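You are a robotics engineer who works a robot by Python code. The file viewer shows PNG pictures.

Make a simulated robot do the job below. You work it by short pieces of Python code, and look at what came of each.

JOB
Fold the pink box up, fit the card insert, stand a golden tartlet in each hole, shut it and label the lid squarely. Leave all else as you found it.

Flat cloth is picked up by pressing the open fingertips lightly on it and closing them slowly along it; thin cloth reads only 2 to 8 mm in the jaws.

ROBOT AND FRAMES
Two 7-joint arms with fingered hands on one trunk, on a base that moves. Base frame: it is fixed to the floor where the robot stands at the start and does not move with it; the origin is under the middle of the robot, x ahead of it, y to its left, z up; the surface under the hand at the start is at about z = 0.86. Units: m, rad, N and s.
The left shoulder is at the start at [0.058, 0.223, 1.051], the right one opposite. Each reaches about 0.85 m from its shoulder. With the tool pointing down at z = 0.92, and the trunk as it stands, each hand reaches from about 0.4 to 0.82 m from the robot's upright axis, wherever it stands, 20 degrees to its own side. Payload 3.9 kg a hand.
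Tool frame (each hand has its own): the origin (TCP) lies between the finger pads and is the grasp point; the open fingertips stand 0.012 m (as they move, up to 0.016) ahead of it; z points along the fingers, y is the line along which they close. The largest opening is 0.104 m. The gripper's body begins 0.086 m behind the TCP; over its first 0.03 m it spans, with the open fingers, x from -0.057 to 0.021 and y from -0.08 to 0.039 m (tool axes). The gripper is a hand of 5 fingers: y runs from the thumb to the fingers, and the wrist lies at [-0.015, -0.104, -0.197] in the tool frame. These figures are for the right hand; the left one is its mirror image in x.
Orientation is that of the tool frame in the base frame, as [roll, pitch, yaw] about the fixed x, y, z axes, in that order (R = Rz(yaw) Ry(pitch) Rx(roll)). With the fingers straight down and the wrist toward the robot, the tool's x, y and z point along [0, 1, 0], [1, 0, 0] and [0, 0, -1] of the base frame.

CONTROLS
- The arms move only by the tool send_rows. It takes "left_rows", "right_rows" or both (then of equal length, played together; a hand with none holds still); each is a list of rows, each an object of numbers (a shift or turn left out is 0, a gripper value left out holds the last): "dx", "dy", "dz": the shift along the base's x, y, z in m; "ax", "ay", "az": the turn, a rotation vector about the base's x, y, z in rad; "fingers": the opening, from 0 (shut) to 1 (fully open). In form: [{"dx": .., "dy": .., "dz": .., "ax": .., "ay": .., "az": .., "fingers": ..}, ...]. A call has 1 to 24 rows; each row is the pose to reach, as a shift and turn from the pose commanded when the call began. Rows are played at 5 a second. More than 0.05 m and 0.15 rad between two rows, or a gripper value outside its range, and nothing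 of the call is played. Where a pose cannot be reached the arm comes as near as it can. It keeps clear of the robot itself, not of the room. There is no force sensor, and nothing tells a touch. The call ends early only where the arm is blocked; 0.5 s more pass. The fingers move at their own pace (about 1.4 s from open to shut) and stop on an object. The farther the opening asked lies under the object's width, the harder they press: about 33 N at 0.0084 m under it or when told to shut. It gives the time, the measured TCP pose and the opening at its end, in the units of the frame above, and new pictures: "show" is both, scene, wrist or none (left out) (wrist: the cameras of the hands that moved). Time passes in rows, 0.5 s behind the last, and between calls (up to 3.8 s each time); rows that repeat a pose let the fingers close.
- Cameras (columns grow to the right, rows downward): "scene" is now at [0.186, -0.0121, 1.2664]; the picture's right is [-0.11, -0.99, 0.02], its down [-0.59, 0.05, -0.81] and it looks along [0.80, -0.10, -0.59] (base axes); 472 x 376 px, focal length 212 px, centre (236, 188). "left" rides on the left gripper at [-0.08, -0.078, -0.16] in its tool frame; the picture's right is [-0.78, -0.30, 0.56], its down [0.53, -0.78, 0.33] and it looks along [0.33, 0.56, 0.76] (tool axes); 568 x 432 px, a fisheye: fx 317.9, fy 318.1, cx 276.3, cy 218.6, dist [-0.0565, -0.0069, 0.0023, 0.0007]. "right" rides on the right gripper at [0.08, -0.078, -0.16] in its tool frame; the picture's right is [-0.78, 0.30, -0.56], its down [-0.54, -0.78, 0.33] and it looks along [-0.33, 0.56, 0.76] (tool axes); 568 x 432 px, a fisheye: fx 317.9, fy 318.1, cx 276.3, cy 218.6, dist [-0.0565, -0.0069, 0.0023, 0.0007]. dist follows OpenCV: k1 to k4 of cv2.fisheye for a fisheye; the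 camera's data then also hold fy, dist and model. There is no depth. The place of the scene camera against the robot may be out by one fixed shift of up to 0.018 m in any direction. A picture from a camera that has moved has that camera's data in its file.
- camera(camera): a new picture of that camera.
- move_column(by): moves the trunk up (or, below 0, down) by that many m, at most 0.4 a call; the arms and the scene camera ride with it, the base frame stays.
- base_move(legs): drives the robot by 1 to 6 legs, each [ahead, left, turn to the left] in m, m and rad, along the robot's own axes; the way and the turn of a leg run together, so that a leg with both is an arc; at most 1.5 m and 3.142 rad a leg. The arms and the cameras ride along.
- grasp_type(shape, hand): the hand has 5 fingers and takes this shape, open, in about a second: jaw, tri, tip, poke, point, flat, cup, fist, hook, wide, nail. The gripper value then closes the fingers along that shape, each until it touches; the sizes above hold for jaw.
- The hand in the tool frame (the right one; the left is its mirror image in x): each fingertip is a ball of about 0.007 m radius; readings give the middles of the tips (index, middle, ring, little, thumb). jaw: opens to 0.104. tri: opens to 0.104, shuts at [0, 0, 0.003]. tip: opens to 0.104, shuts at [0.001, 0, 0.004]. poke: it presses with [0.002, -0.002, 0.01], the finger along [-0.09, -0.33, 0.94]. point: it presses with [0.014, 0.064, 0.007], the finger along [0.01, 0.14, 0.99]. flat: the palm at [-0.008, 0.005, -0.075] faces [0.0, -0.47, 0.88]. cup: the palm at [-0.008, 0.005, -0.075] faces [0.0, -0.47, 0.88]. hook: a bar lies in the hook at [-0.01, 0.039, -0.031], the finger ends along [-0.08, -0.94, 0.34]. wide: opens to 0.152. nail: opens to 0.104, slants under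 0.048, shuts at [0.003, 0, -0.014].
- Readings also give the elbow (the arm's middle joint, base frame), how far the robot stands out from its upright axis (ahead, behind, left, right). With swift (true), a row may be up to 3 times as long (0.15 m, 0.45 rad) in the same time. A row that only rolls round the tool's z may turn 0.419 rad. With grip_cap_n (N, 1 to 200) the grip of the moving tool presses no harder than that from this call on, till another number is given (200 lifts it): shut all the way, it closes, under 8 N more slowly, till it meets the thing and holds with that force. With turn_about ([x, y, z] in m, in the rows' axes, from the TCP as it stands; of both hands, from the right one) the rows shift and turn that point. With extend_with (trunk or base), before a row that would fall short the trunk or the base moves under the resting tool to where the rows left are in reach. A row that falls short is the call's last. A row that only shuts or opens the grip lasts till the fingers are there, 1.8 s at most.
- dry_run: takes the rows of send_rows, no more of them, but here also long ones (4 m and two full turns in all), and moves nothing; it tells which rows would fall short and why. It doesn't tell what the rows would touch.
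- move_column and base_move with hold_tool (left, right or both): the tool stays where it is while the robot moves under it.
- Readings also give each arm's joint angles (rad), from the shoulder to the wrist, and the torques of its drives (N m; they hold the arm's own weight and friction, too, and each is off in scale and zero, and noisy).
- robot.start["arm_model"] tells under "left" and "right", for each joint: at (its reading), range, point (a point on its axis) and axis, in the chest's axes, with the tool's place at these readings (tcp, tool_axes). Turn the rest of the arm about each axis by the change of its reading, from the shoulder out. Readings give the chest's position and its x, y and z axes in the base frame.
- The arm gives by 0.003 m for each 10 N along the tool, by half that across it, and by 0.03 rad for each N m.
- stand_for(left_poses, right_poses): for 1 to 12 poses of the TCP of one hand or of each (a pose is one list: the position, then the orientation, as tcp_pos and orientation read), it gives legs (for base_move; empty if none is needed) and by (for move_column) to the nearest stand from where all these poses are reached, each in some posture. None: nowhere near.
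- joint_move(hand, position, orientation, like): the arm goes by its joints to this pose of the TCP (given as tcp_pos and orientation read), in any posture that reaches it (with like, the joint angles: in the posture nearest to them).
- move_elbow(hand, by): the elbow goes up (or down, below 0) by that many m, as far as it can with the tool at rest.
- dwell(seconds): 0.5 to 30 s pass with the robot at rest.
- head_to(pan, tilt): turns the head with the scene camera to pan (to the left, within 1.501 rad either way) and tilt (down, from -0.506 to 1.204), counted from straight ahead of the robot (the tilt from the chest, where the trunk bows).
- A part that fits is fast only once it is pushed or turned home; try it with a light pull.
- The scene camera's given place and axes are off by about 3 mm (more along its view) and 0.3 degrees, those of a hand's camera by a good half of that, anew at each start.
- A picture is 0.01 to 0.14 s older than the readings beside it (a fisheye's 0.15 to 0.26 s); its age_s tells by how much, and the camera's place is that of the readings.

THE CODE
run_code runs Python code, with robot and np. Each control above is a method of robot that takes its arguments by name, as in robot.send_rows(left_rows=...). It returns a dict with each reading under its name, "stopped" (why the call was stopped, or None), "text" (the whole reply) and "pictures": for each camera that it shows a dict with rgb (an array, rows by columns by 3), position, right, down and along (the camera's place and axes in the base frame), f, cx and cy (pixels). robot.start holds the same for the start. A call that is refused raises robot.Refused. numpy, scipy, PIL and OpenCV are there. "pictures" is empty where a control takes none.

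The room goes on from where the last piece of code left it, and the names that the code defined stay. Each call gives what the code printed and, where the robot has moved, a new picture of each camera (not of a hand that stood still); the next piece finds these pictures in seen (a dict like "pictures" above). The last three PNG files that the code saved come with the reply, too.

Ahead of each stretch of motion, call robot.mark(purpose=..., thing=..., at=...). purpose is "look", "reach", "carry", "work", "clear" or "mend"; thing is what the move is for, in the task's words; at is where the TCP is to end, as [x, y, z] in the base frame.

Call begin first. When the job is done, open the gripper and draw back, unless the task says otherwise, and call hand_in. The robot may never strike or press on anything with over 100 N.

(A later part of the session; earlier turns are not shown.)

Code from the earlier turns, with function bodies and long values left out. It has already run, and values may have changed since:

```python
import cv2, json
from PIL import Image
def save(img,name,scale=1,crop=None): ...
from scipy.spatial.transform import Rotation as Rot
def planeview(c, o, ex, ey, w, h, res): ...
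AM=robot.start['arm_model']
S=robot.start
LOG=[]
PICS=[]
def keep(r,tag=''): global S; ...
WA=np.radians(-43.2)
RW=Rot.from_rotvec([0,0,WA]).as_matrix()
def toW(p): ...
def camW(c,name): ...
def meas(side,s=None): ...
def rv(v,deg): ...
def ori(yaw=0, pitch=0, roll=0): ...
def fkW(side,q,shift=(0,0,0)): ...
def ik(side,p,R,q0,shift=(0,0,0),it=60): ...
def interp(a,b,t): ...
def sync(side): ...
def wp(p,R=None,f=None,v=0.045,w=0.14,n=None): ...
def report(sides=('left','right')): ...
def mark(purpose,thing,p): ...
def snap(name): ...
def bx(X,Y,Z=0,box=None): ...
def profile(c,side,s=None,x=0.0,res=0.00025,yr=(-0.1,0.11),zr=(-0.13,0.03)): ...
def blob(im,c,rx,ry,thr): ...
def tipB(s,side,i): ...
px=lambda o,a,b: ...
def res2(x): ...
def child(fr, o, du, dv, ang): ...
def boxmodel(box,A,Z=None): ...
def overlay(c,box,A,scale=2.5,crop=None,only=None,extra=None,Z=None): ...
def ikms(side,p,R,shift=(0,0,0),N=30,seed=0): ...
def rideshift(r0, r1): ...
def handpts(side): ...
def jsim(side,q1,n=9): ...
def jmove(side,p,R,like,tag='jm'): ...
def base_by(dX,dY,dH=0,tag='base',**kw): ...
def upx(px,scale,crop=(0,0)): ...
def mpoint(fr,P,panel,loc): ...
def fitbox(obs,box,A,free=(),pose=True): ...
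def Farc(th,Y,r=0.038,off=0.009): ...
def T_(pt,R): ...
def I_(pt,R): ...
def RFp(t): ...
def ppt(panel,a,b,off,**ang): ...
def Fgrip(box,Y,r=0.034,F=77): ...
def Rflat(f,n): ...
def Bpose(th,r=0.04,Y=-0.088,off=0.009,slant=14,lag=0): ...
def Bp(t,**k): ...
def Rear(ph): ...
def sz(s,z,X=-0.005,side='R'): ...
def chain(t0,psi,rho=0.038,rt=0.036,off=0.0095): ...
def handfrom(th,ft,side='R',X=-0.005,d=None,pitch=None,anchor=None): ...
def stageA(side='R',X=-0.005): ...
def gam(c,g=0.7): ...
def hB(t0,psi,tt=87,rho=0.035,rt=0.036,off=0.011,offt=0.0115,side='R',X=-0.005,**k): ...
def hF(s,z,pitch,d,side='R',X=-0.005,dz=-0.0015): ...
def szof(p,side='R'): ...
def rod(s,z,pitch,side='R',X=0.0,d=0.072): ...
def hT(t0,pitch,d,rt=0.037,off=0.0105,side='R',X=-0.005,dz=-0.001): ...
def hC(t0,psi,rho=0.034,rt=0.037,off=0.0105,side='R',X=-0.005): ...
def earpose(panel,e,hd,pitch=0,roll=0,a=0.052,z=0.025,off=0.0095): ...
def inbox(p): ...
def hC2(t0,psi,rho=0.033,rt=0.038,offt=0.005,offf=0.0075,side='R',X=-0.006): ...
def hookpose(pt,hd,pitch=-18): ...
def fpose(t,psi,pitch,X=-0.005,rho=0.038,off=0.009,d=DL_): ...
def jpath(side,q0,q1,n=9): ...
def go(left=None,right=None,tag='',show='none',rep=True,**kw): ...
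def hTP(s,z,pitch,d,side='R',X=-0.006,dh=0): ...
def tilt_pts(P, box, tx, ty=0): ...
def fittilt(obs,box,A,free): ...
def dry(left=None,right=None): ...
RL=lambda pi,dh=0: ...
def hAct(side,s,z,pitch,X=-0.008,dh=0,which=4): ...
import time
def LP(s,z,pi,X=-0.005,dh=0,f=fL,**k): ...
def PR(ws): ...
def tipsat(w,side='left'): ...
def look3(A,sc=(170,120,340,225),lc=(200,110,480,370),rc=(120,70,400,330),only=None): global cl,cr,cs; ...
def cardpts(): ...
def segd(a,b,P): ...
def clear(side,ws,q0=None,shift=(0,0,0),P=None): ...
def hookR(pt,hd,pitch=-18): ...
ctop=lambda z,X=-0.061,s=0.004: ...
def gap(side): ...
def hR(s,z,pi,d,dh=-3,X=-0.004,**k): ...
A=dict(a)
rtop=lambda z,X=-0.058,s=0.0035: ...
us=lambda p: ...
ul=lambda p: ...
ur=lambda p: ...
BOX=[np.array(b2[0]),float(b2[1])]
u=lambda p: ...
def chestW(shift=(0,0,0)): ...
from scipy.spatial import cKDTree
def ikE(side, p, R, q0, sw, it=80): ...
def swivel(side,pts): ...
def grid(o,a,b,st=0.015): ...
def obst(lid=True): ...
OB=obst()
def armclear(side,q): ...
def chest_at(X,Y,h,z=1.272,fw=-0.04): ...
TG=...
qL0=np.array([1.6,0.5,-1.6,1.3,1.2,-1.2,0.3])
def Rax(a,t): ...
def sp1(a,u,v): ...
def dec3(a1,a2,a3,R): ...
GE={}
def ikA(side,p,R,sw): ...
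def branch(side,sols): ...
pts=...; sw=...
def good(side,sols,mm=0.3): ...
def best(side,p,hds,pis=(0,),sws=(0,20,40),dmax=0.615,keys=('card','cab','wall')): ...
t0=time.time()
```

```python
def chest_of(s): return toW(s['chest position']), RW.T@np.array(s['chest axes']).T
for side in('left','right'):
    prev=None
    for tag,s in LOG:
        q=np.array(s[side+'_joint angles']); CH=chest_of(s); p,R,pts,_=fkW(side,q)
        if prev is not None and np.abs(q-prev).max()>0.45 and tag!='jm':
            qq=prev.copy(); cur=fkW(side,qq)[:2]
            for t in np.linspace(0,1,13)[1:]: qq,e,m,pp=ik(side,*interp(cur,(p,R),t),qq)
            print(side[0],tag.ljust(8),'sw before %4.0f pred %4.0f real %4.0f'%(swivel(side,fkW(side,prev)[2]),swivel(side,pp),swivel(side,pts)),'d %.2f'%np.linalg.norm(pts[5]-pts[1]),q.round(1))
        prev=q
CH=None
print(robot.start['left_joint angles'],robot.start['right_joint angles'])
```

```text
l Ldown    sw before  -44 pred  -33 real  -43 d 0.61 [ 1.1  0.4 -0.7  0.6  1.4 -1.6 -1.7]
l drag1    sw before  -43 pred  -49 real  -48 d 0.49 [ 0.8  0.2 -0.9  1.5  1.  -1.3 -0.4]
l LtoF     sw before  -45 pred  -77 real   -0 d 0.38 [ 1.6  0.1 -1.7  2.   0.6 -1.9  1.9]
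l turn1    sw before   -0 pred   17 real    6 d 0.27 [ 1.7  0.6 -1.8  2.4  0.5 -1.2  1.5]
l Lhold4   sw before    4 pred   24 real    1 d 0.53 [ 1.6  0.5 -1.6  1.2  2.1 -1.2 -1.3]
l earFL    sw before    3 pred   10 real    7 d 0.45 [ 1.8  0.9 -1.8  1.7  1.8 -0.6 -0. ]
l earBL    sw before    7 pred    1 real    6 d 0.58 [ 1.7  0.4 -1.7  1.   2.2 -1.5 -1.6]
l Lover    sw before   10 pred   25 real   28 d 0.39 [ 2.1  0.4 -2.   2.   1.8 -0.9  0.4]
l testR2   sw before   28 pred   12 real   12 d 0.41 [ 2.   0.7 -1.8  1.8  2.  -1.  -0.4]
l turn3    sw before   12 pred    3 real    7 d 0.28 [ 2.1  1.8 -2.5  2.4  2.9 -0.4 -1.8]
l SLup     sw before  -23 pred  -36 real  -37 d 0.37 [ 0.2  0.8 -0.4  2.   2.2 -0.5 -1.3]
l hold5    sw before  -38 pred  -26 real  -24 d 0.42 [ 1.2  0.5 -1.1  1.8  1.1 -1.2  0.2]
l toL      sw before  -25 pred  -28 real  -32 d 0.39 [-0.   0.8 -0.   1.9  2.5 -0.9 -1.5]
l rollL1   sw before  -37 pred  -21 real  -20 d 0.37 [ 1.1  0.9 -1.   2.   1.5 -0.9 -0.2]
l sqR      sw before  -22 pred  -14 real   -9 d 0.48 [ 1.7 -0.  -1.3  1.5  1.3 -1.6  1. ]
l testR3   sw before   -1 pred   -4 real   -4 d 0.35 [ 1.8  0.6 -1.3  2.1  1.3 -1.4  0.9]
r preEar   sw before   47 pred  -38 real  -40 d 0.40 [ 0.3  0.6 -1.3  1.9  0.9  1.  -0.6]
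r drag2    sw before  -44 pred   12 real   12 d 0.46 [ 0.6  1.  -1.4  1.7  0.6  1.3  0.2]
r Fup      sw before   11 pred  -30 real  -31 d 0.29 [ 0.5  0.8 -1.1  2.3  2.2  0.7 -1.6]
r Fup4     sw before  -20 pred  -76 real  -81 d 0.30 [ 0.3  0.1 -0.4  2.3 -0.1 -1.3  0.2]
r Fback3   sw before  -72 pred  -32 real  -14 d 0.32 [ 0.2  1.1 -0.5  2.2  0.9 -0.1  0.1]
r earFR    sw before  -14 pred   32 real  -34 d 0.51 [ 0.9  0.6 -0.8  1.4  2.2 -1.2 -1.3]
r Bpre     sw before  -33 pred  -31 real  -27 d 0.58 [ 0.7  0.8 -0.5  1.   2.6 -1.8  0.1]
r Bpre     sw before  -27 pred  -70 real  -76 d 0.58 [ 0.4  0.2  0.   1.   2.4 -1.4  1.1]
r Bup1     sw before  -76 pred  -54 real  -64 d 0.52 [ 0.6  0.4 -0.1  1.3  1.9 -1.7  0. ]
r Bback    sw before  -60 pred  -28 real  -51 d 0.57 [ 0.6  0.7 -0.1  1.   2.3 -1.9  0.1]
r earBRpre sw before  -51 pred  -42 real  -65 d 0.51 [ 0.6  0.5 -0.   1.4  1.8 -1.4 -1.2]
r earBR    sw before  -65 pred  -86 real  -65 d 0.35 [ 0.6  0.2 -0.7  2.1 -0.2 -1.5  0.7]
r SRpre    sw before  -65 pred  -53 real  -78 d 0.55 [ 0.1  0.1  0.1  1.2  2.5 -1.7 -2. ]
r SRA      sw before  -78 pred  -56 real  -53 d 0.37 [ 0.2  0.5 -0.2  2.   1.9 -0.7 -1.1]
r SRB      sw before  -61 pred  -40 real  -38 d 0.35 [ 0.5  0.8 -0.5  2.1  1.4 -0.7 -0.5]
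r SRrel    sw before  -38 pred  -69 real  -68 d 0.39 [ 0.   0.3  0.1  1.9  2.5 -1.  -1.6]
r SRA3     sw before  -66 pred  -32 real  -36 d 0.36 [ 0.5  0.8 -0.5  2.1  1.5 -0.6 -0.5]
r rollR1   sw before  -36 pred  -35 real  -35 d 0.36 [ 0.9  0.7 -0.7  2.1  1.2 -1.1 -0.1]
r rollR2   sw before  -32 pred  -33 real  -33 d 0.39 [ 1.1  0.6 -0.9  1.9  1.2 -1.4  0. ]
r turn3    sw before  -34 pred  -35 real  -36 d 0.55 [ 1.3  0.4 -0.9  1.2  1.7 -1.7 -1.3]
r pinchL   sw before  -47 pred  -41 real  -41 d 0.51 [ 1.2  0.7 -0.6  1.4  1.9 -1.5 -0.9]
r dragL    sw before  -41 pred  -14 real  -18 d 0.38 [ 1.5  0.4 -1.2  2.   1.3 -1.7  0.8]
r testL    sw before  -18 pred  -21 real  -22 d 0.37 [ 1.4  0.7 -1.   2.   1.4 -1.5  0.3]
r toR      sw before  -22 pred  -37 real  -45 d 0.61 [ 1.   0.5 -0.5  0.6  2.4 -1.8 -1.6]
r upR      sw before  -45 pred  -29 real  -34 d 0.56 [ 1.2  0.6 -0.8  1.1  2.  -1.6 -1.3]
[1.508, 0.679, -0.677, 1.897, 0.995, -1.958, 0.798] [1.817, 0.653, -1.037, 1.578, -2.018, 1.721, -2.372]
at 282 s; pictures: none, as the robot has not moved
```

```python
def sim(side,q,ws,verbose=True,n=6,names=None):
    cur=fkW(side,q)[:2]; q=np.array(q,float); allc={}; MM=9; EE=0
    for i,w in enumerate(ws):
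        c={}; mm=9; ee=0
        for t in np.linspace(0,1,n+1)[1:]:
            q,e,m,pts=ik(side,*interp(cur,(w['p'],w['R']),t),q); mm=min(mm,m); ee=max(ee,e)
            for k,v in armclear(side,q)[0].items(): c[k]=min(c.get(k,9),v)
        cur=(w['p'],w['R']); MM=min(MM,mm); EE=max(EE,ee)
        for k in c: allc[k]=min(allc.get(k,9),c[k])
        if verbose: print('  ',names[i] if names else i,'e%.3f m%.2f sw%.0f d%.2f'%(ee,mm,swivel(side,pts),np.linalg.norm(pts[5]-pts[1])),c,q.round(1),'el',pts[3].round(2))
    return q,allc,MM,EE
def oriR(hd,roll=0,pi=0): return ori(hd,pi,roll)
print((ori(0,0,15)@GE['right']['wt']).round(3))
def cyc(T,hdT,roll):
    T=np.array(T); RT=oriR(hdT,roll); up=np.array([0,0,0.07])
    B=np.array([0.183,0.188,0.9]); RB=oriR(-70,roll)
    c1=wp([0.31,0.58,0.97],oriR(hdT*0.4,roll)); c2=wp([0.14,0.46,0.98],oriR(-35,roll))
    return [wp(T+up,RT),c1,c2,wp(B+up,RB),wp(B,RB),wp(B+up,RB),c2,c1,wp(T+up,RT),wp(T,RT)]
for (X,Y,h),key,hdT in(((-0.315,0.66,33),'T3',60),((-0.31,0.86,52),'T5',25)):
    CH=chest_at(X,Y,h); print(X,Y,h)
    for sw in (20,40):
        s=[x for x in ikA('right',np.array(TG[key]),oriR(hdT,15),sw) if x[1][5]<0]
        if not s: print('none'); continue
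        print(' sw',sw,[(round(x[0],2),x[1].round(1)) for x in s],armclear('right',s[0][1])[0])
        sim('right',s[0][1],cyc(TG[key],hdT,15))
CH=None
```

```text
[-0.104 -0.066  0.187]
-0.315 0.66 33
 sw 20 [(0.56, array([ 1.4,  0.6, -1.9,  0.9,  2.3, -0.5, -0.5])), (-0.63, array([-1.8,  2.5,  1.2,  0.9,  2.3, -0.5, -0.5]))] {'card': 0.06, 'cab': 0.2, 'wall': 0.233, 'lid': 0.124}
   0 e0.000 m0.57 sw22 d0.56 {'card': 0.064, 'cab': 0.148, 'wall': 0.232, 'lid': 0.127} [ 1.5  0.7 -2.   1.1  2.2 -0.6 -0.3] el [0.13 0.46 1.26]
   1 e0.000 m0.33 sw21 d0.45 {'card': 0.071, 'cab': 0.147, 'wall': 0.237, 'lid': 0.059} [ 1.8  1.3 -2.2  1.7  1.3 -0.5  0.8] el [0.06 0.27 1.28]
   2 e0.000 m0.01 sw11 d0.24 {'card': 0.063, 'cab': 0.191, 'wall': 0.296, 'lid': 0.042} [ 1.7  1.7 -2.2  2.5  0.5 -1.5  2.3] el [-0.04  0.18  1.25]
   3 e0.000 m0.05 sw7 d0.37 {'card': 0.128, 'cab': 0.253, 'wall': 0.388, 'lid': 0.043} [ 1.7  2.2 -2.   2.   0.6 -1.3  2. ] el [-0.18  0.15  1.24]
   4 e0.000 m0.31 sw20 d0.40 {'card': 0.322, 'cab': 0.277, 'wall': 0.388, 'lid': 0.028} [ 1.7  2.  -2.3  1.9  0.5 -1.1  2.3] el [-0.15  0.15  1.25]
   5 e0.000 m0.36 sw12 d0.37 {'card': 0.322, 'cab': 0.27, 'wall': 0.388, 'lid': 0.029} [ 1.6  2.1 -2.   2.   0.6 -1.2  2.1] el [-0.17  0.14  1.26]
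   6 e0.000 m0.01 sw12 d0.24 {'card': 0.094, 'cab': 0.253, 'wall': 0.403, 'lid': 0.058} [ 1.6  1.7 -2.1  2.5  0.5 -1.4  2.3] el [-0.04  0.18  1.26]
   7 e0.000 m0.11 sw18 d0.45 {'card': 0.063, 'cab': 0.165, 'wall': 0.259, 'lid': 0.042} [ 1.7  1.3 -2.1  1.7  1.3 -0.5  0.8] el [0.06 0.27 1.28]
   8 e0.000 m0.47 sw13 d0.56 {'card': 0.071, 'cab': 0.153, 'wall': 0.233, 'lid': 0.073} [ 1.4  0.7 -1.8  1.1  2.1 -0.6 -0.2] el [0.13 0.45 1.24]
   9 e0.000 m0.75 sw12 d0.58 {'card': 0.059, 'cab': 0.162, 'wall': 0.232, 'lid': 0.114} [ 1.3  0.6 -1.7  0.9  2.1 -0.6 -0.4] el [0.12 0.47 1.19]
 sw 40 [(-0.0, array([ 1.5,  0.5, -2.3,  0.9,  2.9, -0.5, -0.8])), (-0.48, array([-1.6,  2.6,  0.8,  0.9,  2.9, -0.5, -0.8]))] {'card': 0.061, 'cab': 0.181, 'wall': 0.233, 'lid': 0.154}
   0 e0.000 m0.33 sw31 d0.56 {'card': 0.065, 'cab': 0.143, 'wall': 0.232, 'lid': 0.141} [ 1.6  0.6 -2.2  1.1  2.5 -0.5 -0.4] el [0.13 0.47 1.28]
   1 e0.000 m0.32 sw21 d0.45 {'card': 0.071, 'cab': 0.142, 'wall': 0.237, 'lid': 0.059} [ 1.8  1.3 -2.2  1.7  1.3 -0.5  0.8] el [0.06 0.27 1.28]
   2 e0.000 m0.01 sw11 d0.24 {'card': 0.063, 'cab': 0.191, 'wall': 0.296, 'lid': 0.042} [ 1.7  1.7 -2.2  2.5  0.5 -1.5  2.3] el [-0.04  0.18  1.25]
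   3 e0.000 m0.05 sw7 d0.37 {'card': 0.128, 'cab': 0.253, 'wall': 0.388, 'lid': 0.043} [ 1.7  2.2 -2.   2.   0.6 -1.3  2. ] el [-0.18  0.15  1.24]
   4 e0.000 m0.31 sw20 d0.40 {'card': 0.322, 'cab': 0.277, 'wall': 0.388, 'lid': 0.028} [ 1.7  2.  -2.3  1.9  0.5 -1.1  2.3] el [-0.15  0.15  1.25]
   5 e0.000 m0.36 sw12 d0.37 {'card': 0.322, 'cab': 0.27, 'wall': 0.388, 'lid': 0.029} [ 1.6  2.1 -2.   2.   0.6 -1.2  2.1] el [-0.17  0.14  1.26]
   6 e0.000 m0.01 sw12 d0.24 {'card': 0.094, 'cab': 0.253, 'wall': 0.403, 'lid': 0.058} [ 1.6  1.7 -2.1  2.5  0.5 -1.4  2.3] el [-0.04  0.18  1.26]
   7 e0.000 m0.11 sw18 d0.45 {'card': 0.063, 'cab': 0.165, 'wall': 0.259, 'lid': 0.042} [ 1.7  1.3 -2.1  1.7  1.3 -0.5  0.8] el [0.06 0.27 1.28]
   8 e0.000 m0.47 sw13 d0.56 {'card': 0.071, 'cab': 0.153, 'wall': 0.233, 'lid': 0.073} [ 1.4  0.7 -1.8  1.1  2.1 -0.6 -0.2] el [0.13 0.45 1.24]
   9 e0.000 m0.75 sw12 d0.58 {'card': 0.059, 'cab': 0.162, 'wall': 0.232, 'lid': 0.114} [ 1.3  0.6 -1.7  0.9  2.1 -0.6 -0.4] el [0.12 0.47 1.19]
-0.31 0.86 52
 sw 20 [(0.82, array([ 1.2,  1.1, -1.7,  0.9,  1.9, -0.4,  0.1])), (-0.83, array([-2. ,  2. ,  1.5,  0.9,  1.9, -0.4,  0.1]))] {'card': 0.033, 'cab': 0.156, 'wall': 0.091, 'lid': 0.233}
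   0 e0.000 m0.85 sw16 d0.57 {'card': 0.04, 'cab': 0.117, 'wall': 0.091, 'lid': 0.231} [ 1.3  1.2 -1.7  1.   1.8 -0.5  0.3] el [0.18 0.64 1.24]
   1 e0.000 m0.34 sw23 d0.43 {'card': 0.081, 'cab': 0.12, 'wall': 0.121, 'lid': 0.073} [ 1.4  2.2 -1.9  1.8  1.7 -0.4  0.2] el [-0.04  0.41  1.3 ]
   2 e0.014 m0.00 sw60 d0.31 {'card': 0.057, 'cab': 0.202, 'wall': 0.307, 'lid': 0.048} [ 0.9  2.6 -2.2  2.2 -0.2 -0.4  2.7] el [-0.12  0.43  1.43]
   3 e0.015 m0.00 sw76 d0.52 {'card': 0.119, 'cab': 0.253, 'wall': 0.388, 'lid': 0.043} [ 0.9  2.3 -2.4  1.3  0.5 -0.   2.7] el [-0.04  0.43  1.38]
   4 e0.000 m0.03 sw67 d0.54 {'card': 0.234, 'cab': 0.277, 'wall': 0.388, 'lid': 0.028} [ 1.3  2.3 -2.5  1.2  0.7 -0.1  2.3] el [-0.05  0.41  1.32]
   5 e0.000 m0.09 sw73 d0.52 {'card': 0.238, 'cab': 0.27, 'wall': 0.388, 'lid': 0.029} [ 1.   2.3 -2.4  1.3  1.3 -0.   1.9] el [-0.05  0.42  1.38]
   6 e0.015 m0.00 sw60 d0.31 {'card': 0.085, 'cab': 0.253, 'wall': 0.403, 'lid': 0.058} [ 0.9  2.6 -2.2  2.2 -0.2 -0.4  2.7] el [-0.12  0.43  1.43]
   7 e0.000 m0.04 sw47 d0.43 {'card': 0.057, 'cab': 0.178, 'wall': 0.272, 'lid': 0.048} [ 0.9  2.1 -1.8  1.8 -0.4  0.1  2.6] el [0.01 0.44 1.37]
   8 e0.042 m0.00 sw64 d0.57 {'card': 0.099, 'cab': 0.059, 'wall': 0.083, 'lid': 0.111} [-1.2  2.2  0.1  1.   0.3  0.3  2.5] el [0.19 0.72 1.34]
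   9 e0.171 m0.00 sw69 d0.58 {'card': 0.148, 'cab': 0.051, 'wall': 0.069, 'lid': 0.356} [-1.2  2.3  0.1  1.   1.   0.3  1.9] el [0.18 0.73 1.34]
 sw 40 [(0.35, array([ 1.4,  1. , -2.2,  0.9,  2.5, -0.3, -0.1])), (-0.56, array([-1.7,  2.1,  0.9,  0.9,  2.5, -0.3, -0.1]))] {'card': 0.065, 'cab': 0.132, 'wall': 0.091, 'lid': 0.265}
   0 e0.000 m0.33 sw31 d0.57 {'card': 0.073, 'cab': 0.099, 'wall': 0.091, 'lid': 0.262} [ 1.7  1.1 -2.2  1.   2.1 -0.4  0.2] el [0.19 0.66 1.27]
   1 e0.000 m0.28 sw9 d0.43 {'card': 0.078, 'cab': 0.111, 'wall': 0.121, 'lid': 0.073} [ 1.7  2.3 -2.   1.8  1.6 -0.6  0.2] el [-0.06  0.4   1.25]
   2 e0.014 m0.00 sw60 d0.31 {'card': 0.057, 'cab': 0.202, 'wall': 0.307, 'lid': 0.048} [ 0.9  2.6 -2.2  2.2 -0.2 -0.4  2.7] el [-0.12  0.43  1.43]
   3 e0.015 m0.00 sw76 d0.52 {'card': 0.119, 'cab': 0.253, 'wall': 0.388, 'lid': 0.043} [ 0.9  2.3 -2.4  1.3  0.5 -0.   2.7] el [-0.04  0.43  1.38]
   4 e0.000 m0.03 sw67 d0.54 {'card': 0.234, 'cab': 0.277, 'wall': 0.388, 'lid': 0.028} [ 1.3  2.3 -2.5  1.2  0.7 -0.1  2.3] el [-0.05  0.41  1.32]
   5 e0.000 m0.09 sw73 d0.52 {'card': 0.238, 'cab': 0.27, 'wall': 0.388, 'lid': 0.029} [ 1.   2.3 -2.4  1.3  1.3 -0.   1.9] el [-0.05  0.42  1.38]
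   6 e0.015 m0.00 sw60 d0.31 {'card': 0.085, 'cab': 0.253, 'wall': 0.403, 'lid': 0.058} [ 0.9  2.6 -2.2  2.2 -0.2 -0.4  2.7] el [-0.12  0.43  1.43]
   7 e0.000 m0.04 sw47 d0.43 {'card': 0.057, 'cab': 0.178, 'wall': 0.272, 'lid': 0.048} [ 0.9  2.1 -1.8  1.8 -0.4  0.1  2.6] el [0.01 0.44 1.37]
   8 e0.042 m0.00 sw64 d0.57 {'card': 0.099, 'cab': 0.059, 'wall': 0.083, 'lid': 0.111} [-1.2  2.2  0.1  1.   0.3  0.3  2.5] el [0.19 0.72 1.34]
   9 e0.171 m0.00 sw69 d0.58 {'card': 0.148, 'cab': 0.051, 'wall': 0.069, 'lid': 0.356} [-1.2  2.3  0.1  1.   1.   0.3  1.9] el [0.18 0.73 1.34]
at 282 s; pictures: none, as the robot has not moved
```

```python
def profile(i,side,x=0.005,res=0.0003):
    tag,nm,c,s=PICS[i]; c=camW(c,nm); p,R=meas(side,s); sx=-1 if side=='left' else 1
    im=planeview(c,p+R@[x*sx,-0.09,-0.10],R[:,1],R[:,2],0.18,0.125,res).copy()
    for y in np.arange(-0.08,0.081,0.01):
        for z in np.arange(-0.09,0.021,0.01): cv2.drawMarker(im,(int((y+0.09)/res),int((z+0.1)/res)),(0,200,255),cv2.MARKER_CROSS,5 if abs(y)>1e-6 and abs(z)>1e-6 else 12,1)
    for t in np.array(s[side+'_fingertips'])[[0,4]]: cv2.circle(im,(int((t[1]+0.09)/res),int((t[2]+0.1)/res)),int(0.007/res),(255,255,0),1)
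    t=np.array(s[side+'_fingertips']); cv2.putText(im,'%s d=%.3f'%(side,t[0,1]-t[4,1]),(5,18),0,0.6,(255,255,255),2)
    return im
def pidx(t,nm): return [i for i,p in enumerate(PICS) if p[1]==nm and abs(p[3]['t']-t)<0.15][-1]
ims=[profile(pidx(235.7,'scene'),'right'),profile(pidx(266.8,'scene'),'right'),profile(pidx(235.7,'scene'),'left'),profile(pidx(268.8,'scene'),'right'),profile(pidx(262.8,'scene'),'left'),profile(pidx(266.8,'scene'),'left')]
Image.fromarray(np.vstack([np.hstack(ims[k:k+2]) for k in(0,2,4)])).save('s.png')
```

```text
at 282 s; pictures: s.png
```

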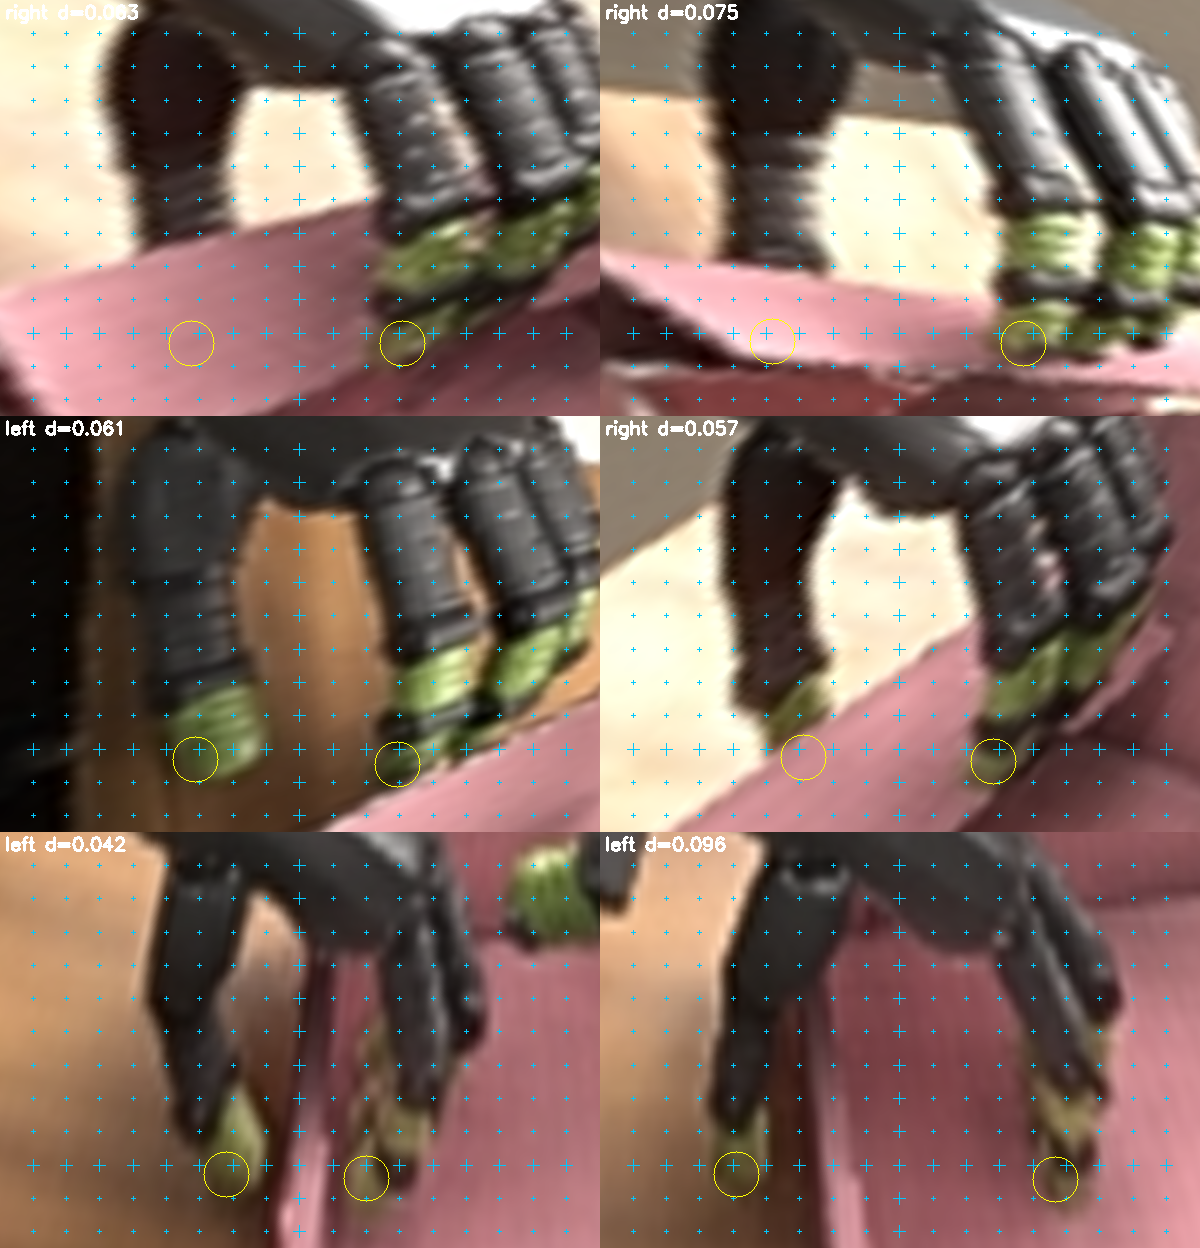

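```python
def cyc(T,hdT,B,hB):
    T=np.array(T); RT=oriR(hdT); up=np.array([0,0,0.07]); B=np.array(B); RB=oriR(hB)
    c1=wp([0.31,0.57,0.99],oriR(60)); c2=wp([0.15,0.47,1.0],oriR(60)); c3=wp([0.125,0.31,0.99],oriR((60+hB)/2))
    return [wp(T+up,RT),c1,c2,c3,wp(B+[-0.01,0,0.06],RB),wp(B,RB),wp(B+[-0.01,0,0.06],RB),c3,c2,c1,wp(T+up,RT),wp(T,RT)]
for (X,Y,h,z,fw) in((-0.31,0.68,35,1.272,-0.04),(-0.315,0.63,27,1.207,-0.022)):
  CH=chest_at(X,Y,h,z,fw); print(X,Y,h,z)
  for key,hdT,B,hB in(('ins',0,(0.148,0.257,0.9),0),('T3',65,(0.183,0.326,0.905),-45),('T1',50,(0.113,0.188,0.905),45)):
    s=[x for x in ikA('right',np.array(TG[key]),oriR(hdT),10) if x[1][5]<0]
    if not s: print(key,'none'); continue
    print(key,round(s[0][0],2),s[0][1].round(1),armclear('right',s[0][1])[0])
    ws=cyc(TG[key],hdT,B,hB); sim('right',s[0][1],ws[:6]); print(sim('right',s[0][1],ws,False))
CH=None
```

```text
-0.31 0.68 35 1.272
ins 0.77 [ 1.3  0.6 -1.7  0.8  1.  -0.9  1.2] {'card': 0.048, 'cab': 0.185, 'wall': 0.152, 'lid': 0.14}
   0 e0.000 m0.81 sw8 d0.58 {'card': 0.055, 'cab': 0.127, 'wall': 0.152, 'lid': 0.14} [ 1.4  0.6 -1.7  1.   1.  -1.   1.2] el [0.14 0.5  1.23]
   1 e0.000 m0.85 sw9 d0.46 {'card': 0.08, 'cab': 0.124, 'wall': 0.17, 'lid': 0.065} [ 1.4  1.4 -1.7  1.6  1.8 -0.7 -0.3] el [0.06 0.27 1.26]
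   2 e0.000 m0.34 sw13 d0.33 {'card': 0.101, 'cab': 0.137, 'wall': 0.276, 'lid': 0.039} [ 1.4  2.  -1.7  2.2  1.7 -0.7 -0.4] el [-0.1   0.18  1.29]
   3 e0.000 m0.21 sw26 d0.35 {'card': 0.187, 'cab': 0.255, 'wall': 0.417, 'lid': 0.066} [ 1.3  2.4 -1.8  2.1  1.8 -0.4 -0.4] el [-0.21  0.17  1.33]
   4 e0.000 m0.22 sw29 d0.35 {'card': 0.281, 'cab': 0.342, 'wall': 0.452, 'lid': 0.091} [ 1.3  2.3 -1.9  2.1  0.9 -0.4  0.8] el [-0.21  0.17  1.33]
   5 e0.000 m0.25 sw28 d0.38 {'card': 0.276, 'cab': 0.354, 'wall': 0.442, 'lid': 0.075} [ 1.5  2.2 -2.2  2.   0.7 -0.4  0.9] el [-0.19  0.17  1.28]
(array([-1.1519,  2.5656,  0.4535,  1.0429,  1.4479, -0.5199,  1.5636]), {'card': 0.055, 'cab': 0.03, 'wall': 0.114, 'lid': 0.039}, np.float64(0.0), np.float64(0.22207443340186225))
T3 0.85 [ 1.3  0.8 -1.7  1.2  1.5 -0.5 -0. ] {'card': 0.044, 'cab': 0.2, 'wall': 0.254, 'lid': 0.106}
   0 e0.000 m0.85 sw8 d0.52 {'card': 0.038, 'cab': 0.154, 'wall': 0.253, 'lid': 0.106} [ 1.4  0.8 -1.7  1.4  1.5 -0.7  0. ] el [0.14 0.44 1.23]
   1 e0.000 m0.86 sw9 d0.46 {'card': 0.04, 'cab': 0.124, 'wall': 0.25, 'lid': 0.065} [ 1.4  1.4 -1.7  1.6  1.7 -0.7 -0.3] el [0.06 0.27 1.26]
   2 e0.000 m0.34 sw14 d0.33 {'card': 0.101, 'cab': 0.137, 'wall': 0.276, 'lid': 0.039} [ 1.4  2.  -1.7  2.2  1.7 -0.6 -0.4] el [-0.1   0.18  1.29]
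   3 e0.000 m0.20 sw26 d0.31 {'card': 0.187, 'cab': 0.259, 'wall': 0.419, 'lid': 0.068} [ 1.2  2.4 -1.8  2.2  1.  -0.5  0.7] el [-0.22  0.18  1.34]
   4 e0.000 m0.22 sw11 d0.31 {'card': 0.178, 'cab': 0.249, 'wall': 0.401, 'lid': 0.061} [ 1.6  2.  -2.   2.2  0.6 -1.4  1.8] el [-0.11  0.18  1.26]
   5 e0.000 m0.30 sw20 d0.35 {'card': 0.178, 'cab': 0.255, 'wall': 0.391, 'lid': 0.039} [ 1.6  1.9 -2.2  2.1  0.5 -1.3  2. ] el [-0.07  0.19  1.26]
(array([ 0.9596,  0.7285, -1.1377,  1.2405,  1.2193, -0.7877, -0.112 ]), {'card': 0.036, 'cab': 0.124, 'wall': 0.25, 'lid': 0.039}, np.float64(0.2003062703927796), np.float64(0.00019933855664091448))
T1 1.01 [ 1.1  1.1 -1.6  1.5  1.3 -0.5  0.2] {'card': 0.068, 'cab': 0.216, 'wall': 0.243, 'lid': 0.058}
   0 e0.000 m0.94 sw6 d0.47 {'card': 0.052, 'cab': 0.156, 'wall': 0.243, 'lid': 0.063} [ 1.2  1.2 -1.5  1.6  1.3 -0.7  0.2] el [0.1  0.33 1.23]
   1 e0.000 m0.89 sw7 d0.46 {'card': 0.051, 'cab': 0.124, 'wall': 0.244, 'lid': 0.063} [ 1.2  1.4 -1.5  1.6  1.7 -0.7 -0.3] el [0.05 0.27 1.25]
   2 e0.000 m0.34 sw19 d0.33 {'card': 0.101, 'cab': 0.137, 'wall': 0.276, 'lid': 0.039} [ 1.2  2.  -1.6  2.2  1.7 -0.6 -0.4] el [-0.09  0.18  1.32]
   3 e0.000 m0.27 sw20 d0.39 {'card': 0.187, 'cab': 0.251, 'wall': 0.415, 'lid': 0.064} [ 1.4  2.3 -1.8  1.9  2.1 -0.7 -1. ] el [-0.2   0.17  1.31]
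   4 e0.000 m0.22 sw30 d0.46 {'card': 0.319, 'cab': 0.344, 'wall': 0.443, 'lid': 0.085} [ 1.3  2.3 -1.9  1.6  2.5 -0.8 -1.5] el [-0.21  0.17  1.32]
   5 e0.000 m0.25 sw31 d0.49 {'card': 0.319, 'cab': 0.427, 'wall': 0.456, 'lid': 0.089} [ 1.5  2.2 -2.1  1.5  2.5 -0.7 -1.6] el [-0.19  0.17  1.28]
(array([ 0.4739,  0.8868, -0.4993,  1.4636,  1.0002, -0.9381, -0.0521]), {'card': 0.051, 'cab': 0.124, 'wall': 0.243, 'lid': 0.039}, np.float64(0.21932261477095993), np.float64(0.00019855833739709048))
-0.315 0.63 27 1.207
ins 0.51 [ 1.4  0.2 -1.8  0.5  1.1 -0.9  1. ] {'card': 0.022, 'cab': 0.196, 'wall': 0.152, 'lid': 0.139}
   0 e0.000 m0.54 sw9 d0.61 {'card': 0.028, 'cab': 0.127, 'wall': 0.152, 'lid': 0.138} [ 1.5  0.3 -1.7  0.7  1.2 -1.1  1. ] el [0.12 0.52 1.2 ]
   1 e0.000 m0.82 sw3 d0.47 {'card': 0.08, 'cab': 0.124, 'wall': 0.17, 'lid': 0.049} [ 1.6  1.1 -1.7  1.6  1.7 -0.9 -0.2] el [0.07 0.25 1.21]
   2 e0.000 m0.30 sw0 d0.32 {'card': 0.101, 'cab': 0.137, 'wall': 0.276, 'lid': 0.039} [ 1.6  1.7 -1.7  2.2  1.6 -0.9 -0.1] el [-0.08  0.13  1.2 ]
   3 e0.000 m0.25 sw1 d0.31 {'card': 0.187, 'cab': 0.255, 'wall': 0.417, 'lid': 0.066} [ 1.6  2.2 -1.7  2.2  1.5 -0.9 -0. ] el [-0.23  0.11  1.2 ]
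   4 e0.000 m0.26 sw3 d0.31 {'card': 0.281, 'cab': 0.342, 'wall': 0.452, 'lid': 0.091} [ 1.6  2.2 -1.8  2.2  1.1 -0.9  0.7] el [-0.24  0.11  1.19]
   5 e0.000 m0.28 sw9 d0.33 {'card': 0.276, 'cab': 0.354, 'wall': 0.442, 'lid': 0.075} [ 1.7  2.2 -2.   2.2  0.9 -0.8  0.8] el [-0.22  0.11  1.18]
(array([ 1.4276,  0.2323, -1.7534,  0.5434,  1.1278, -0.9317,  1.0261]), {'card': 0.022, 'cab': 0.124, 'wall': 0.152, 'lid': 0.039}, np.float64(0.2509502094345626), np.float64(0.00019360495367538354))
T3 0.79 [ 1.4  0.5 -1.8  1.1  1.6 -0.6 -0. ] {'card': 0.042, 'cab': 0.219, 'wall': 0.254, 'lid': 0.094}
   0 e0.000 m0.79 sw9 d0.54 {'card': 0.038, 'cab': 0.154, 'wall': 0.253, 'lid': 0.094} [ 1.6  0.5 -1.8  1.2  1.6 -0.8 -0. ] el [0.13 0.44 1.2 ]
   1 e0.000 m0.80 sw6 d0.47 {'card': 0.04, 'cab': 0.124, 'wall': 0.25, 'lid': 0.051} [ 1.7  1.1 -1.7  1.6  1.7 -0.8 -0.2] el [0.07 0.25 1.22]
   2 e0.000 m0.30 sw-0 d0.32 {'card': 0.101, 'cab': 0.137, 'wall': 0.276, 'lid': 0.039} [ 1.7  1.7 -1.7  2.2  1.6 -0.9 -0.1] el [-0.08  0.13  1.2 ]
   3 e0.000 m0.14 sw-3 d0.27 {'card': 0.187, 'cab': 0.259, 'wall': 0.419, 'lid': 0.068} [ 1.7  2.2 -1.7  2.4  1.1 -1.   0.6] el [-0.23  0.11  1.18]
   4 e0.000 m0.11 sw3 d0.30 {'card': 0.178, 'cab': 0.249, 'wall': 0.401, 'lid': 0.061} [ 1.8  1.7 -1.9  2.3  0.8 -1.7  1.9] el [-0.07  0.14  1.2 ]
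   5 e0.000 m0.23 sw12 d0.32 {'card': 0.178, 'cab': 0.255, 'wall': 0.391, 'lid': 0.039} [ 1.7  1.6 -2.   2.2  0.7 -1.5  2. ] el [-0.05  0.14  1.2 ]
(array([ 1.4516,  0.4869, -1.7889,  1.117 ,  1.6226, -0.6352, -0.041 ]), {'card': 0.038, 'cab': 0.124, 'wall': 0.25, 'lid': 0.039}, np.float64(0.11067909437604762), np.float64(0.0001563253365347622))
T1 0.8 [ 1.4  0.9 -1.8  1.4  1.3 -0.6  0.3] {'card': 0.068, 'cab': 0.221, 'wall': 0.243, 'lid': 0.044}
   0 e0.000 m0.81 sw7 d0.49 {'card': 0.052, 'cab': 0.156, 'wall': 0.243, 'lid': 0.049} [ 1.6  0.9 -1.7  1.5  1.4 -0.8  0.3] el [0.11 0.32 1.2 ]
   1 e0.000 m0.85 sw3 d0.47 {'card': 0.051, 'cab': 0.124, 'wall': 0.244, 'lid': 0.049} [ 1.6  1.1 -1.7  1.6  1.7 -0.9 -0.2] el [0.07 0.25 1.21]
   2 e0.000 m0.30 sw0 d0.32 {'card': 0.101, 'cab': 0.137, 'wall': 0.276, 'lid': 0.039} [ 1.6  1.7 -1.7  2.2  1.6 -0.9 -0.1] el [-0.08  0.13  1.2 ]
   3 e0.000 m0.30 sw-1 d0.35 {'card': 0.187, 'cab': 0.251, 'wall': 0.415, 'lid': 0.064} [ 1.6  2.1 -1.7  2.1  1.9 -1.  -0.6] el [-0.21  0.11  1.19]
   4 e0.000 m0.27 sw-1 d0.41 {'card': 0.336, 'cab': 0.344, 'wall': 0.443, 'lid': 0.085} [ 1.7  2.3 -1.7  1.8  2.  -1.1 -0.9] el [-0.26  0.12  1.18]
   5 e0.000 m0.27 sw5 d0.43 {'card': 0.336, 'cab': 0.427, 'wall': 0.456, 'lid': 0.089} [ 1.7  2.2 -1.9  1.8  2.  -0.9 -1. ] el [-0.25  0.12  1.17]
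(array([ 1.3869,  0.8699, -1.688 ,  1.4323,  1.3137, -0.6713,  0.2802]), {'card': 0.051, 'cab': 0.124, 'wall': 0.243, 'lid': 0.039}, np.float64(0.26759307482317407), np.float64(0.00019847727381129768))
at 282 s; pictures: none, as the robot has not moved
```

```python
print(S['trunk travel left (down, up)'])
mark('clear','pink box',meas('right')[0]+[0,0,0.145])
r=keep(robot.move_column(by=0.145),'col2')
for s in('left','right'): sync(s)
report(); print(toW(S['chest position']),S['chest axes'],S['trunk travel left (down, up)'],toW([*S['robot x, y, heading'][:2],0]),np.degrees(S['robot x, y, heading'][2]-WA))
cs=snap('scene'); cl=snap('left'); cr=snap('right')
save(cs,'s.png',2.5)
```

```text
[-0.242, 0.15]
left tcp [0.0105 0.3299 1.1656] meas-cmd mm [0. 0. 0.] rot deg [0. 0. 0.] w 0.0398 q [1.442, 0.473, -1.1, 2.018, 1.208, -1.557, 0.747] elbow [-0.09  0.68  1.24]
   tips [[0.0313, 0.3018, 1.1805], [0.0458, 0.3135, 1.1747], [0.0528, 0.3313, 1.1791], [0.0586, 0.3515, 1.1943], [0.0164, 0.261, 1.2059]]
right tcp [0.1444 0.1433 1.0231] meas-cmd mm [0. 0. 0.] rot deg [0. 0. 0.] w 0.0277 q [1.059, 0.405, -0.55, 0.977, 1.491, -1.765, -1.361] elbow [-0.12 -0.02  1.14]
   tips [[0.1349, 0.1626, 1.0215], [0.1517, 0.1659, 1.0229], [0.1687, 0.1677, 1.0253], [0.1823, 0.1712, 1.0379], [0.1484, 0.1221, 1.0178]]
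[-0.4232  0.3242  1.2714] [[0.7247, -0.6891, -0.0026], [0.6891, 0.7247, 0.0005], [0.0015, -0.0021, 1.0]] [-0.387, 0.005] [-0.396   0.3267  0.    ] -0.459383988968727
at 285 s; pictures: scene, right, left, s.png
```

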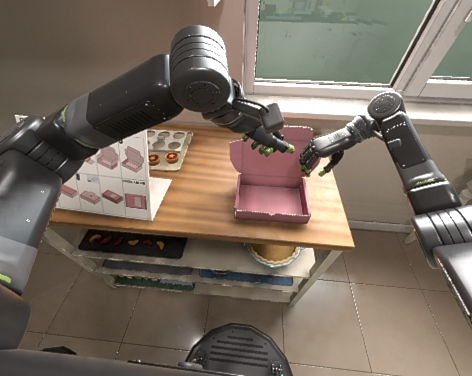

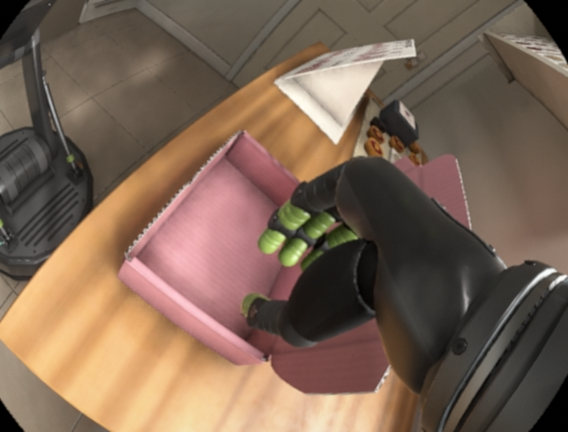

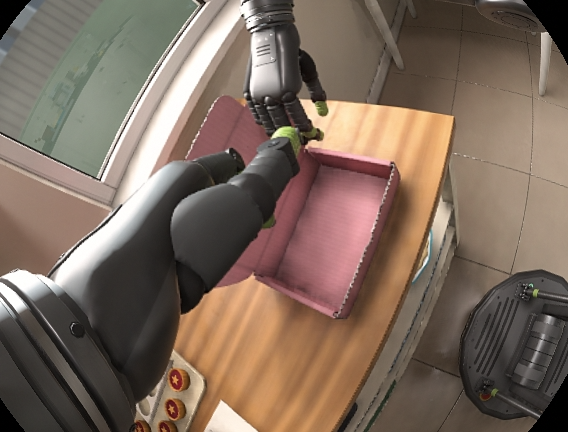

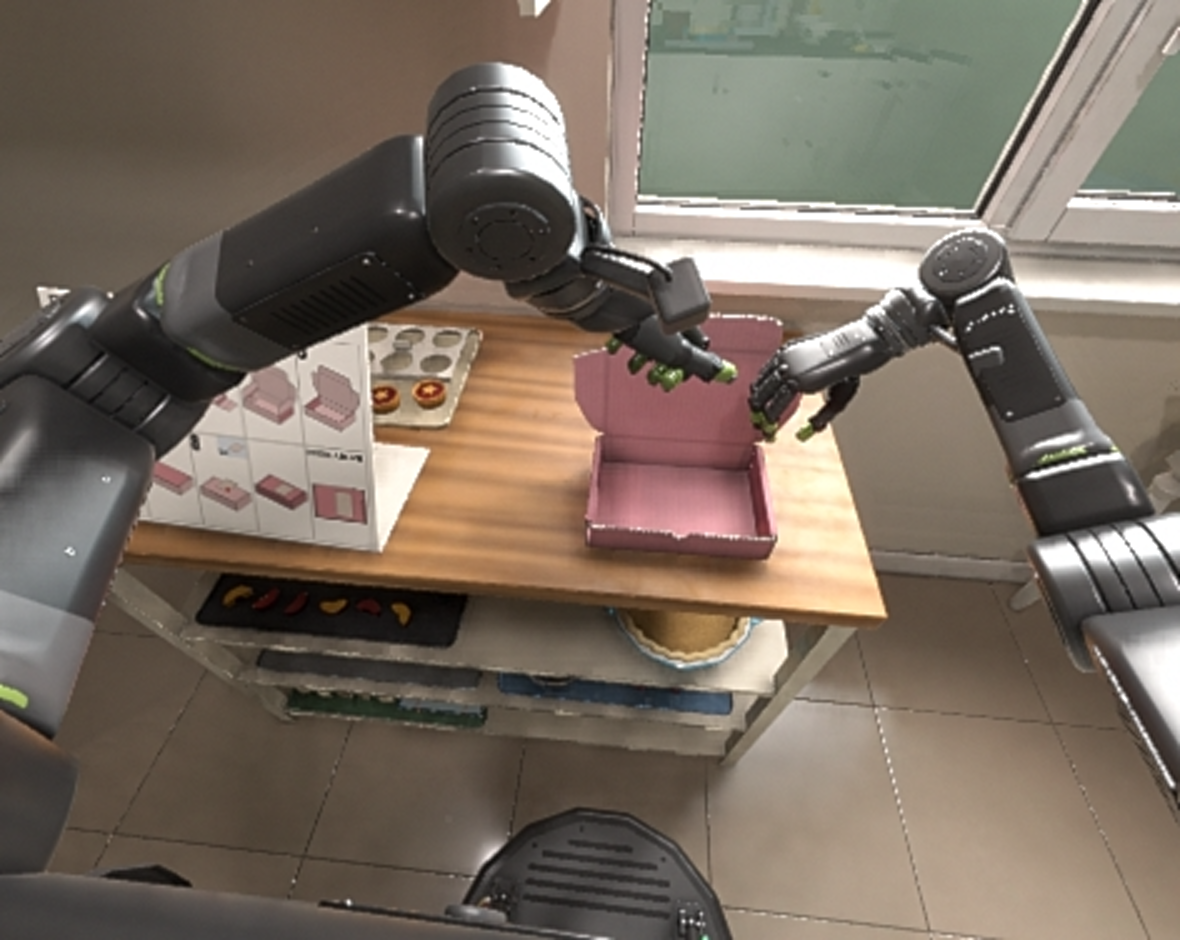

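```python
A.update(F=85,B=85,SL=88,SR=88,SL1=90,SL2=90,SR1=90,SR2=90,FL=90,BL=90,FR=90,BR=90)
o=['F','B','SL','SR','SL1','SR1','L','DL','DR','T']
save(cr,'r.png',6,crop=(265,25,445,175))
Image.fromarray(overlay(cl,BOX,A,scale=4.5,crop=(180,85,420,330),only=o)).save('l.png')
Image.fromarray(np.hstack([overlay(cr,BOX,A,scale=3.2,crop=(110,120,400,400),only=o),overlay(cs,BOX,A,scale=8,crop=(222,118,326,230),only=o)])).save('s.png')
```

```text
at 285 s; pictures: r.png, l.png, s.png
```

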